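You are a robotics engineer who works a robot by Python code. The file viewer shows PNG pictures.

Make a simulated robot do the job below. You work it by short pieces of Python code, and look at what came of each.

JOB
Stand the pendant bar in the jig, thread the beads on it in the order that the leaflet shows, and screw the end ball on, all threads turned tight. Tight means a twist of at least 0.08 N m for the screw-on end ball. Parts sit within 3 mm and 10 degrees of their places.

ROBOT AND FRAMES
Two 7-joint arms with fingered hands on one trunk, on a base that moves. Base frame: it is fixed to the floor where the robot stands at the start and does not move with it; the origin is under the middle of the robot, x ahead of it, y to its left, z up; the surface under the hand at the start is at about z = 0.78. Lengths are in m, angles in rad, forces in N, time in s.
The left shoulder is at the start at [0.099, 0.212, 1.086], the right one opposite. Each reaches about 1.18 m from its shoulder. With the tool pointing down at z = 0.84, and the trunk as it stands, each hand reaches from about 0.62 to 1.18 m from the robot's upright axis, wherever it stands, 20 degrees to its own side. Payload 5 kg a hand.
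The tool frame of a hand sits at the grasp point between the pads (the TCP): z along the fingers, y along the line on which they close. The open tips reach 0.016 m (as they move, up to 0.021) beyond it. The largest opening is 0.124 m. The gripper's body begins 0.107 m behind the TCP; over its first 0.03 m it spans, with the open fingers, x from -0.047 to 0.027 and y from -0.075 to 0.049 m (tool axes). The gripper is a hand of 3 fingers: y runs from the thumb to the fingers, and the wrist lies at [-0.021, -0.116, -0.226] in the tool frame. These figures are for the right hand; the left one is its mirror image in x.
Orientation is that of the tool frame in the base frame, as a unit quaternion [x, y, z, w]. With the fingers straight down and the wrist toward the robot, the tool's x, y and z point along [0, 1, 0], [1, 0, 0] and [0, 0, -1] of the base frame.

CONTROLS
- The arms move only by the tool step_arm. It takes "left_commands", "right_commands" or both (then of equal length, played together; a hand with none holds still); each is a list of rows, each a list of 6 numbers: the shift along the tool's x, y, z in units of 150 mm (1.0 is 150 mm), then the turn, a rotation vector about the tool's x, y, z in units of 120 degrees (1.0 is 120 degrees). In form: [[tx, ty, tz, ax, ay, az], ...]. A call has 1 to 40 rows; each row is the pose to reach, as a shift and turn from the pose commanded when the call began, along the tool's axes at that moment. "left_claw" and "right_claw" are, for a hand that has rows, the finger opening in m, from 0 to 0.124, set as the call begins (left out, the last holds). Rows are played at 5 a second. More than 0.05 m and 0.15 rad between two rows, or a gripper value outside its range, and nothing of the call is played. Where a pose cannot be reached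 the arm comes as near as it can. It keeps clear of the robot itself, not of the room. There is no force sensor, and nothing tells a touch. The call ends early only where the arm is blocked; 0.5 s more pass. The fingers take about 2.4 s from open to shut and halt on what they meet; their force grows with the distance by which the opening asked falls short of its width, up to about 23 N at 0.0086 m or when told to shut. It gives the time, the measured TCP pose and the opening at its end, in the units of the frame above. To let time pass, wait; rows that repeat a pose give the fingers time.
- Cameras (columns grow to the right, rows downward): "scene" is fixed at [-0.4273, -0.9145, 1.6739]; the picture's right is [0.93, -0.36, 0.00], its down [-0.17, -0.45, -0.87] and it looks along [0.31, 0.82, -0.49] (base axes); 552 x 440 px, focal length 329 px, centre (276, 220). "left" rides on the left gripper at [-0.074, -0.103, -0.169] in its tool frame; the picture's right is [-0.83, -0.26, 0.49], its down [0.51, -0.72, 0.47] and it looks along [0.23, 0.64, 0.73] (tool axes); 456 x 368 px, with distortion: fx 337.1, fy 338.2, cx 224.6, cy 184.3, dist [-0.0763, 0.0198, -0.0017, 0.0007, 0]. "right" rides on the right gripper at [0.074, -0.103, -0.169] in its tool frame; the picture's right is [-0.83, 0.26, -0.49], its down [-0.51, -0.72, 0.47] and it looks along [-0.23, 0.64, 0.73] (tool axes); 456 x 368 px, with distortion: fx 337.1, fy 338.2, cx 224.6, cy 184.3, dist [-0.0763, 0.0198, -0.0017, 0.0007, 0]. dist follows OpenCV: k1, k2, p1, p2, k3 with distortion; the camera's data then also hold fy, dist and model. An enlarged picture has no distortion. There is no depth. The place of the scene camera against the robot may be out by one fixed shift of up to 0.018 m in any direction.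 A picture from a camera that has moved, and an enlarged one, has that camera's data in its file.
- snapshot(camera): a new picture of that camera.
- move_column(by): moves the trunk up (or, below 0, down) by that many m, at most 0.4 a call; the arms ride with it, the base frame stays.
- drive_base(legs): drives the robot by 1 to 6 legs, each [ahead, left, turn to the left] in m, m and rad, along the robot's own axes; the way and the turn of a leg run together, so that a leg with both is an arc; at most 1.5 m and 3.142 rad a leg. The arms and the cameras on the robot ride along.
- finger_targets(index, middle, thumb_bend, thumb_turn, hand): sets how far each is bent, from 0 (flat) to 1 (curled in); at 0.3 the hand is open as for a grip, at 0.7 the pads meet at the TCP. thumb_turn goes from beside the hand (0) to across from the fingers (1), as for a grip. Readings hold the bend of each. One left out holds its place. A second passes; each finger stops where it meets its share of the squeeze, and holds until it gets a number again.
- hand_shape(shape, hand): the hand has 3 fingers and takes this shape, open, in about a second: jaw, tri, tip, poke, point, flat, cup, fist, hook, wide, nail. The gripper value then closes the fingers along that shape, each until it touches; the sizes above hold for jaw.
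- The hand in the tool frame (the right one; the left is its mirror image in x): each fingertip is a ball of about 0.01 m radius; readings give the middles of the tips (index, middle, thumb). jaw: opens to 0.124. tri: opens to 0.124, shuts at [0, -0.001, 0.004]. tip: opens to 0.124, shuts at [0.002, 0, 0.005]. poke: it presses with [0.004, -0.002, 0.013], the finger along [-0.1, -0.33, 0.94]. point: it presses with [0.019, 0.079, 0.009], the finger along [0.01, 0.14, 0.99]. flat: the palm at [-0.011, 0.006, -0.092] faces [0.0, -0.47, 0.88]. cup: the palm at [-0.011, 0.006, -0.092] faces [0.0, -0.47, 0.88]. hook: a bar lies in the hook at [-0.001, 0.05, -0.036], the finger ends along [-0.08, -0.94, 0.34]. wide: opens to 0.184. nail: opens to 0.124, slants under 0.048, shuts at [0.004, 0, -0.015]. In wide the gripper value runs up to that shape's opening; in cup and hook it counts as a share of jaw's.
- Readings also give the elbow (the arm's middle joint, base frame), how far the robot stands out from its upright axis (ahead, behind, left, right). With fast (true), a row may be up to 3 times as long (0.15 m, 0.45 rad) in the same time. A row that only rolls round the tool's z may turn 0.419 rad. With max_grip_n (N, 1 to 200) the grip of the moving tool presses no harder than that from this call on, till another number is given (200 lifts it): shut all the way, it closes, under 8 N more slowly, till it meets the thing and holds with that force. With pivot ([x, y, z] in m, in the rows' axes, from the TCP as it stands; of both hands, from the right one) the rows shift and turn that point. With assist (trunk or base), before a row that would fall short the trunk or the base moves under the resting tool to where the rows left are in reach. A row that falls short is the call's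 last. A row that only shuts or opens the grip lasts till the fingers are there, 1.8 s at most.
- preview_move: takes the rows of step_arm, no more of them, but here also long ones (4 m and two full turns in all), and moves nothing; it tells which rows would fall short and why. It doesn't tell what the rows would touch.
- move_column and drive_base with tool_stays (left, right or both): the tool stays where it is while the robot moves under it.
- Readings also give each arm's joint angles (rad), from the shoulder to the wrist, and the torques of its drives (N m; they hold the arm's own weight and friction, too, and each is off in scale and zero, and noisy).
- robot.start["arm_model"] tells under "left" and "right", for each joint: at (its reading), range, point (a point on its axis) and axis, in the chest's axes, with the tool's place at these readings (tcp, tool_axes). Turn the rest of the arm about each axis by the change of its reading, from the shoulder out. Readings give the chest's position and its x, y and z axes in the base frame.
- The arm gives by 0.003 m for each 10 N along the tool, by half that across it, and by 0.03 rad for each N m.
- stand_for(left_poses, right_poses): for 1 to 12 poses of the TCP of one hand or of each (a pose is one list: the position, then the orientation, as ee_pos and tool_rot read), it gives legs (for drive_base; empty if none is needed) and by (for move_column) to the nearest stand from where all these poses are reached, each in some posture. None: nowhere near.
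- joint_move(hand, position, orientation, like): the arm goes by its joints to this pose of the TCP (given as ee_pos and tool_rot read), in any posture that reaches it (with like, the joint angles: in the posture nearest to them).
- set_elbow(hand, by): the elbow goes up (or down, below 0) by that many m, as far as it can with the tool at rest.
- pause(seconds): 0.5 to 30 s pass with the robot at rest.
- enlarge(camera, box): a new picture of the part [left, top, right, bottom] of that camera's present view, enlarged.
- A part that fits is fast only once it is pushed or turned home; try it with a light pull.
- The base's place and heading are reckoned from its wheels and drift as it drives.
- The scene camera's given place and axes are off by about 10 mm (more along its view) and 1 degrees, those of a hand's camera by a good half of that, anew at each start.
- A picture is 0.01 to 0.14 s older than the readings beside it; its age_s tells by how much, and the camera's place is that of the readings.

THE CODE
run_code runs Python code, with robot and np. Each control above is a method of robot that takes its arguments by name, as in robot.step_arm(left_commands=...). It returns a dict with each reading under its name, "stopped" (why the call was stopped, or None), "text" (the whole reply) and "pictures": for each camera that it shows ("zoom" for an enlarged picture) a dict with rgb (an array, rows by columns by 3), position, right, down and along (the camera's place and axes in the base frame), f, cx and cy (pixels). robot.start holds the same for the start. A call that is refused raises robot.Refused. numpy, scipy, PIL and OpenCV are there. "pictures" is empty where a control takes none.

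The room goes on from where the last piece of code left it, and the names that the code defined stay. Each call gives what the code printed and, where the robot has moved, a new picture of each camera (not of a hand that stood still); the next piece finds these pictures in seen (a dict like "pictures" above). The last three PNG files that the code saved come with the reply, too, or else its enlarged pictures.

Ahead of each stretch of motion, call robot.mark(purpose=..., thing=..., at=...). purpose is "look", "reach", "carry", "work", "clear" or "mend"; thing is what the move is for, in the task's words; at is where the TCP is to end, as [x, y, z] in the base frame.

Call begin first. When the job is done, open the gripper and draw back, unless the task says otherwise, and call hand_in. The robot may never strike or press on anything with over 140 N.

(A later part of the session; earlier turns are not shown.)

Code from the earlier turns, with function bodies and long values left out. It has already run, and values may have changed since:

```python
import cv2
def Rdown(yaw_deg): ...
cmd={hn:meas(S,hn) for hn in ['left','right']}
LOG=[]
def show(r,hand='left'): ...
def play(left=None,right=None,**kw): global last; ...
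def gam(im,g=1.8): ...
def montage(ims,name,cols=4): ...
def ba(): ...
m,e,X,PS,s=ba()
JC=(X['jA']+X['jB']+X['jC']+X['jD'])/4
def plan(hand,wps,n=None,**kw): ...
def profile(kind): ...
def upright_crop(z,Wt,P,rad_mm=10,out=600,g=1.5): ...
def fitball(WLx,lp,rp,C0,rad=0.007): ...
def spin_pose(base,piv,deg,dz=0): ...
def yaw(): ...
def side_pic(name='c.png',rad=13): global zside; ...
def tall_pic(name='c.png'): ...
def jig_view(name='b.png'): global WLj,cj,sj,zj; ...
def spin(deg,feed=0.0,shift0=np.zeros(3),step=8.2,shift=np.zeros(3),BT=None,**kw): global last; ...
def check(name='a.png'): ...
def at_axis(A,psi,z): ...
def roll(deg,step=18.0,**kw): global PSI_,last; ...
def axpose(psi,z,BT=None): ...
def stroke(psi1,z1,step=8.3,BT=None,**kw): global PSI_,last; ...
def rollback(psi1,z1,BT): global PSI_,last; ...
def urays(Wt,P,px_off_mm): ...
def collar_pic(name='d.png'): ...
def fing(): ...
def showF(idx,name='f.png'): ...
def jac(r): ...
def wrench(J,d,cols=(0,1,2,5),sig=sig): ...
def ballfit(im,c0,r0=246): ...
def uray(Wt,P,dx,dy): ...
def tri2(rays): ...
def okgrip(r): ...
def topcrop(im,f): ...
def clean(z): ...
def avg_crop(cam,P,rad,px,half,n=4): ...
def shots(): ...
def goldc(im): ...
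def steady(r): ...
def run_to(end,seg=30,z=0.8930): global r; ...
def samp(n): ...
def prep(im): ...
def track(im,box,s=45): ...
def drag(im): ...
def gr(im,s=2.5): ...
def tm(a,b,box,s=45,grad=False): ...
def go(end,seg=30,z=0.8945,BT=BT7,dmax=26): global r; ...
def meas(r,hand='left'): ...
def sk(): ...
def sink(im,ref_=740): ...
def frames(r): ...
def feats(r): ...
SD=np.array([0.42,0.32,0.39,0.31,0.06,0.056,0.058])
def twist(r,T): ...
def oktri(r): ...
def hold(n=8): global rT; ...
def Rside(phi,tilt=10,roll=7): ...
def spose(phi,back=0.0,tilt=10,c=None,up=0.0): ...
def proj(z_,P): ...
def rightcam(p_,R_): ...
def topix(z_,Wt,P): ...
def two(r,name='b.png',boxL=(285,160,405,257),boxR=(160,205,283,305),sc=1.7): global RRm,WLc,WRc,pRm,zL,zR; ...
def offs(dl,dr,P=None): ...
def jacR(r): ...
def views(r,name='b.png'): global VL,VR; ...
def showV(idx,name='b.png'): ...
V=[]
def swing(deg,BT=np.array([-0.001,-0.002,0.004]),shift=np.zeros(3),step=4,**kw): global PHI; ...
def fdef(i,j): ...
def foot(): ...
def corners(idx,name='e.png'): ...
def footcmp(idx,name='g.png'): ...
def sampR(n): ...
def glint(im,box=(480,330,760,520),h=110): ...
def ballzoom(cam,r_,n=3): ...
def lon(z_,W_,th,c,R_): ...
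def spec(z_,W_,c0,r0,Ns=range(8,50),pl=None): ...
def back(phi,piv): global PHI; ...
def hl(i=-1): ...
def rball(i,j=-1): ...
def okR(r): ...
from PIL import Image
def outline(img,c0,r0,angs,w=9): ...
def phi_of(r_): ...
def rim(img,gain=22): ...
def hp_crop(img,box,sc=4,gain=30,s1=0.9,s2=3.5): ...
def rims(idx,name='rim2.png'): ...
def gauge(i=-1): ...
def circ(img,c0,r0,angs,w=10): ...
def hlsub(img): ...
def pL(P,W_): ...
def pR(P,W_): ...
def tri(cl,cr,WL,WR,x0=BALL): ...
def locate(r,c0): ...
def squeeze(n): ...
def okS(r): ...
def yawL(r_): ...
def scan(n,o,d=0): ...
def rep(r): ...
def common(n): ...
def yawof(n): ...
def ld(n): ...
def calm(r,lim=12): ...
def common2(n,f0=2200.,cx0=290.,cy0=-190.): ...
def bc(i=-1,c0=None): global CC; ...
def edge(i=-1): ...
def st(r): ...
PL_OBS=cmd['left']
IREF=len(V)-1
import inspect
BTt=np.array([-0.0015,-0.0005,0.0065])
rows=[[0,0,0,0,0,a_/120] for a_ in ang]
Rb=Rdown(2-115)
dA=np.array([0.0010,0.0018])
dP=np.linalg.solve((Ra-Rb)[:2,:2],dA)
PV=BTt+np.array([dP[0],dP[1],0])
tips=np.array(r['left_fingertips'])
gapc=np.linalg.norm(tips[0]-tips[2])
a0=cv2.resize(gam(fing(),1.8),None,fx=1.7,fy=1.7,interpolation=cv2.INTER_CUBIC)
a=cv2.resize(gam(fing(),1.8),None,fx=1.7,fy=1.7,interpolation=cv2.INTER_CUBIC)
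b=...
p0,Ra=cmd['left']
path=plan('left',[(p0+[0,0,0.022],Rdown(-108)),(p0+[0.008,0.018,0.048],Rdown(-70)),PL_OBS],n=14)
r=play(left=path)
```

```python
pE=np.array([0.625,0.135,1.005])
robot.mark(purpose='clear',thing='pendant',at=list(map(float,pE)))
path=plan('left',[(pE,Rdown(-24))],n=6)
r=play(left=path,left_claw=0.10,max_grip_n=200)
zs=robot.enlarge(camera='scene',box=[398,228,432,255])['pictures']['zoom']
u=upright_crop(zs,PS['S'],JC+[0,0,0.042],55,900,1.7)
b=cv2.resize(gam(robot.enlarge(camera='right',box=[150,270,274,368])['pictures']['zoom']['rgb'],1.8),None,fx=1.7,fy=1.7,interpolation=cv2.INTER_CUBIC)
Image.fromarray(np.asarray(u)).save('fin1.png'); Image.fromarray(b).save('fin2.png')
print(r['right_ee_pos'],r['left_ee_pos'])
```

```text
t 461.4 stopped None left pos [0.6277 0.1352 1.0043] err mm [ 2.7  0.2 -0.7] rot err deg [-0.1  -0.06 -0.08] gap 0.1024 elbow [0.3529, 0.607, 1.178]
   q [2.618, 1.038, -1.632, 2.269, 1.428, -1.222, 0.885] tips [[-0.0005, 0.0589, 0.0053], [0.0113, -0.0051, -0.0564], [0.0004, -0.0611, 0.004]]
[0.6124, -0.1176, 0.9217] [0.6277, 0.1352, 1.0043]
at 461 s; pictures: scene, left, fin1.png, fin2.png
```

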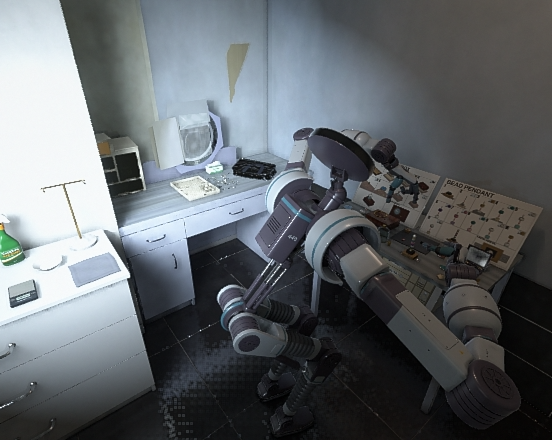

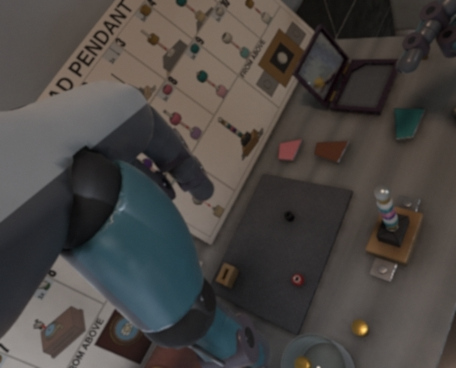

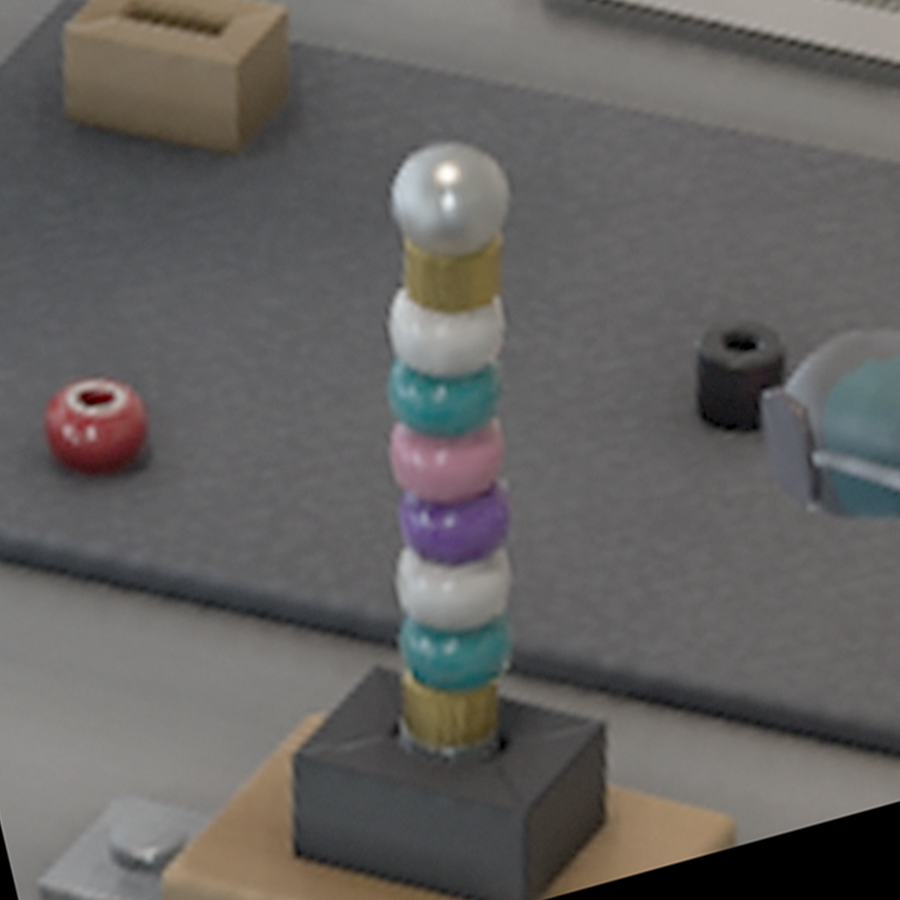

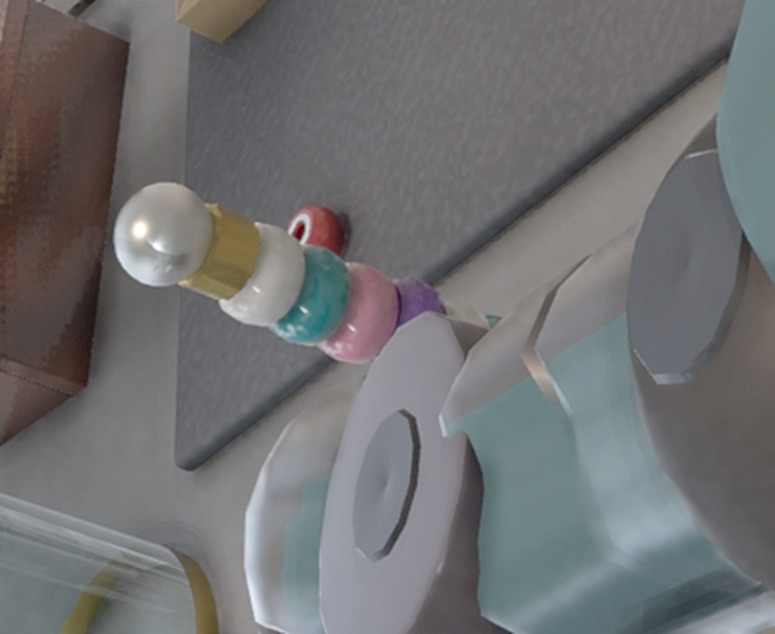

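```python
a=cv2.resize(gam(robot.enlarge(camera='left',box=[205,102,281,166])['pictures']['zoom']['rgb'],1.8),None,fx=1.7,fy=1.7,interpolation=cv2.INTER_CUBIC)
b=cv2.resize(gam(robot.enlarge(camera='left',box=[340,178,438,260])['pictures']['zoom']['rgb'],1.8),None,fx=1.7,fy=1.7,interpolation=cv2.INTER_CUBIC)
h=min(a.shape[0],b.shape[0]); Image.fromarray(np.hstack([a[:h],b[:h]])).save('fin3.png')
```

```text
at 461 s; pictures: fin3.png
```

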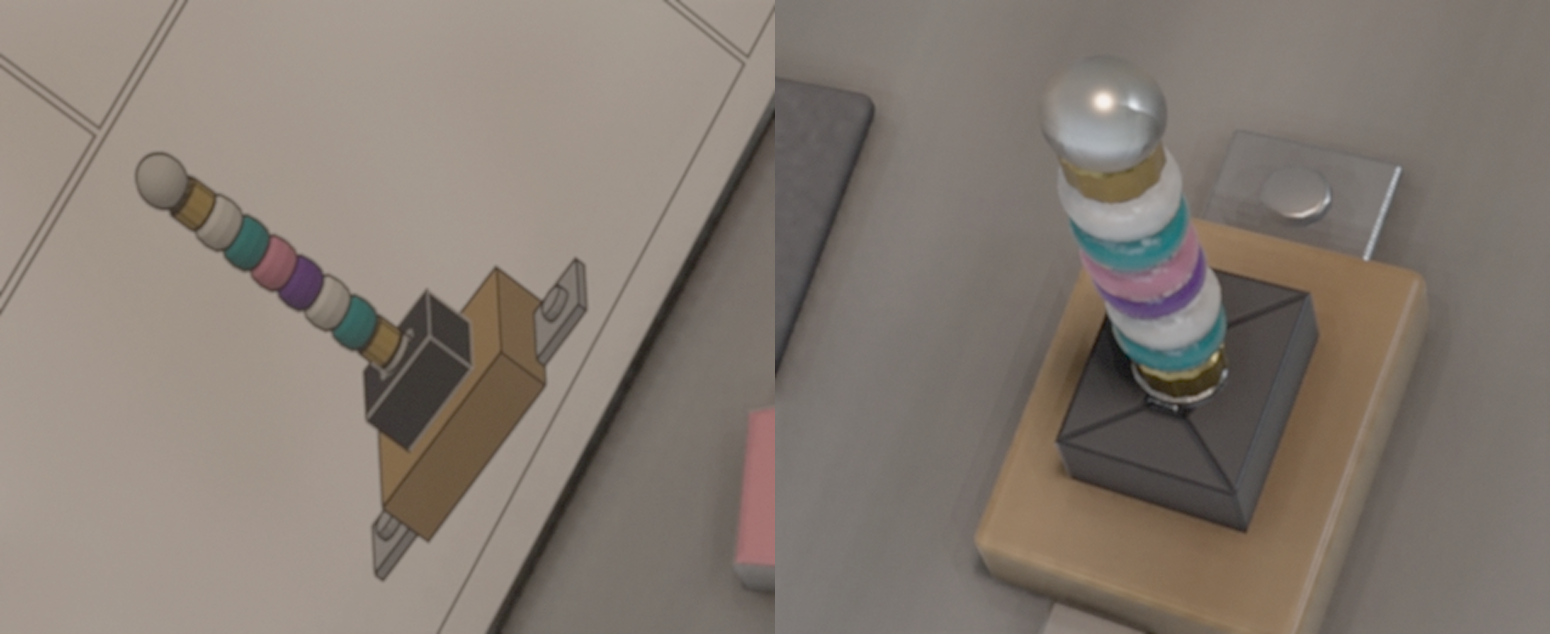

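View /workdir/runs/start0/fin3.png

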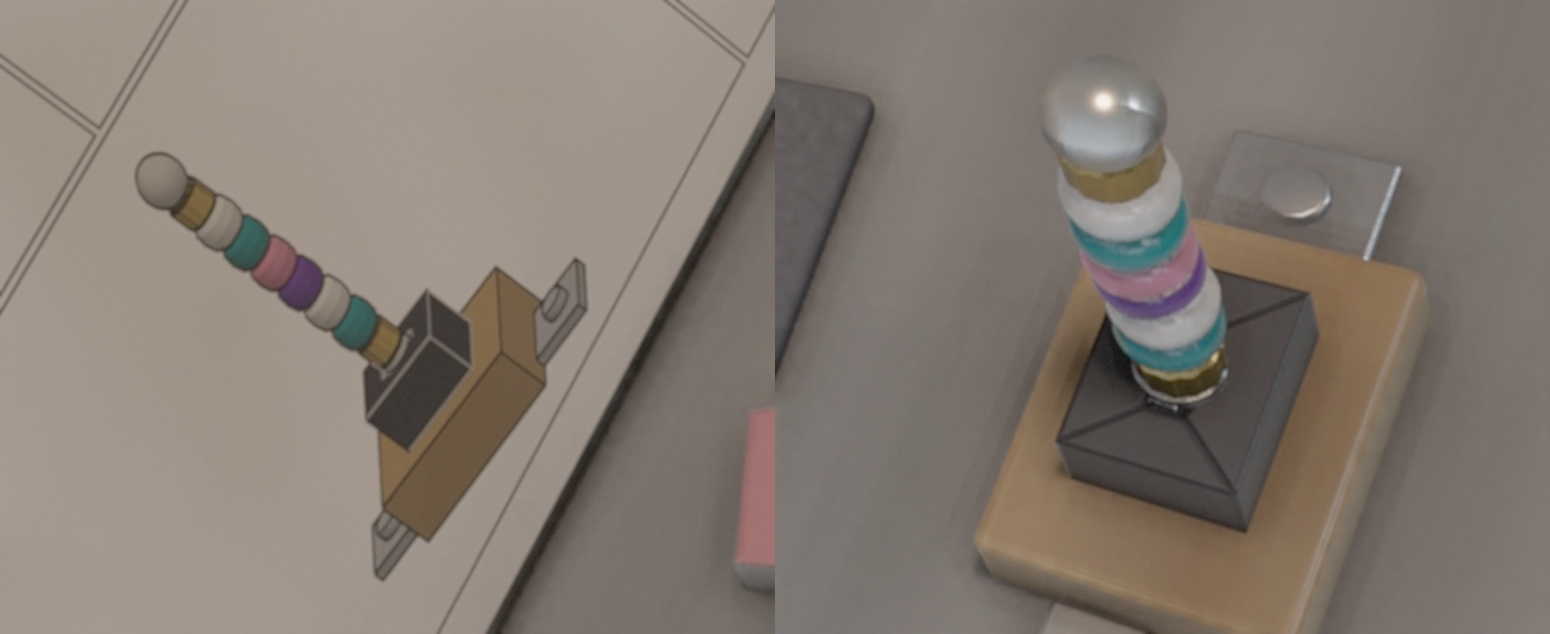

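Request:
hand_in()

```text
Handed in.
```

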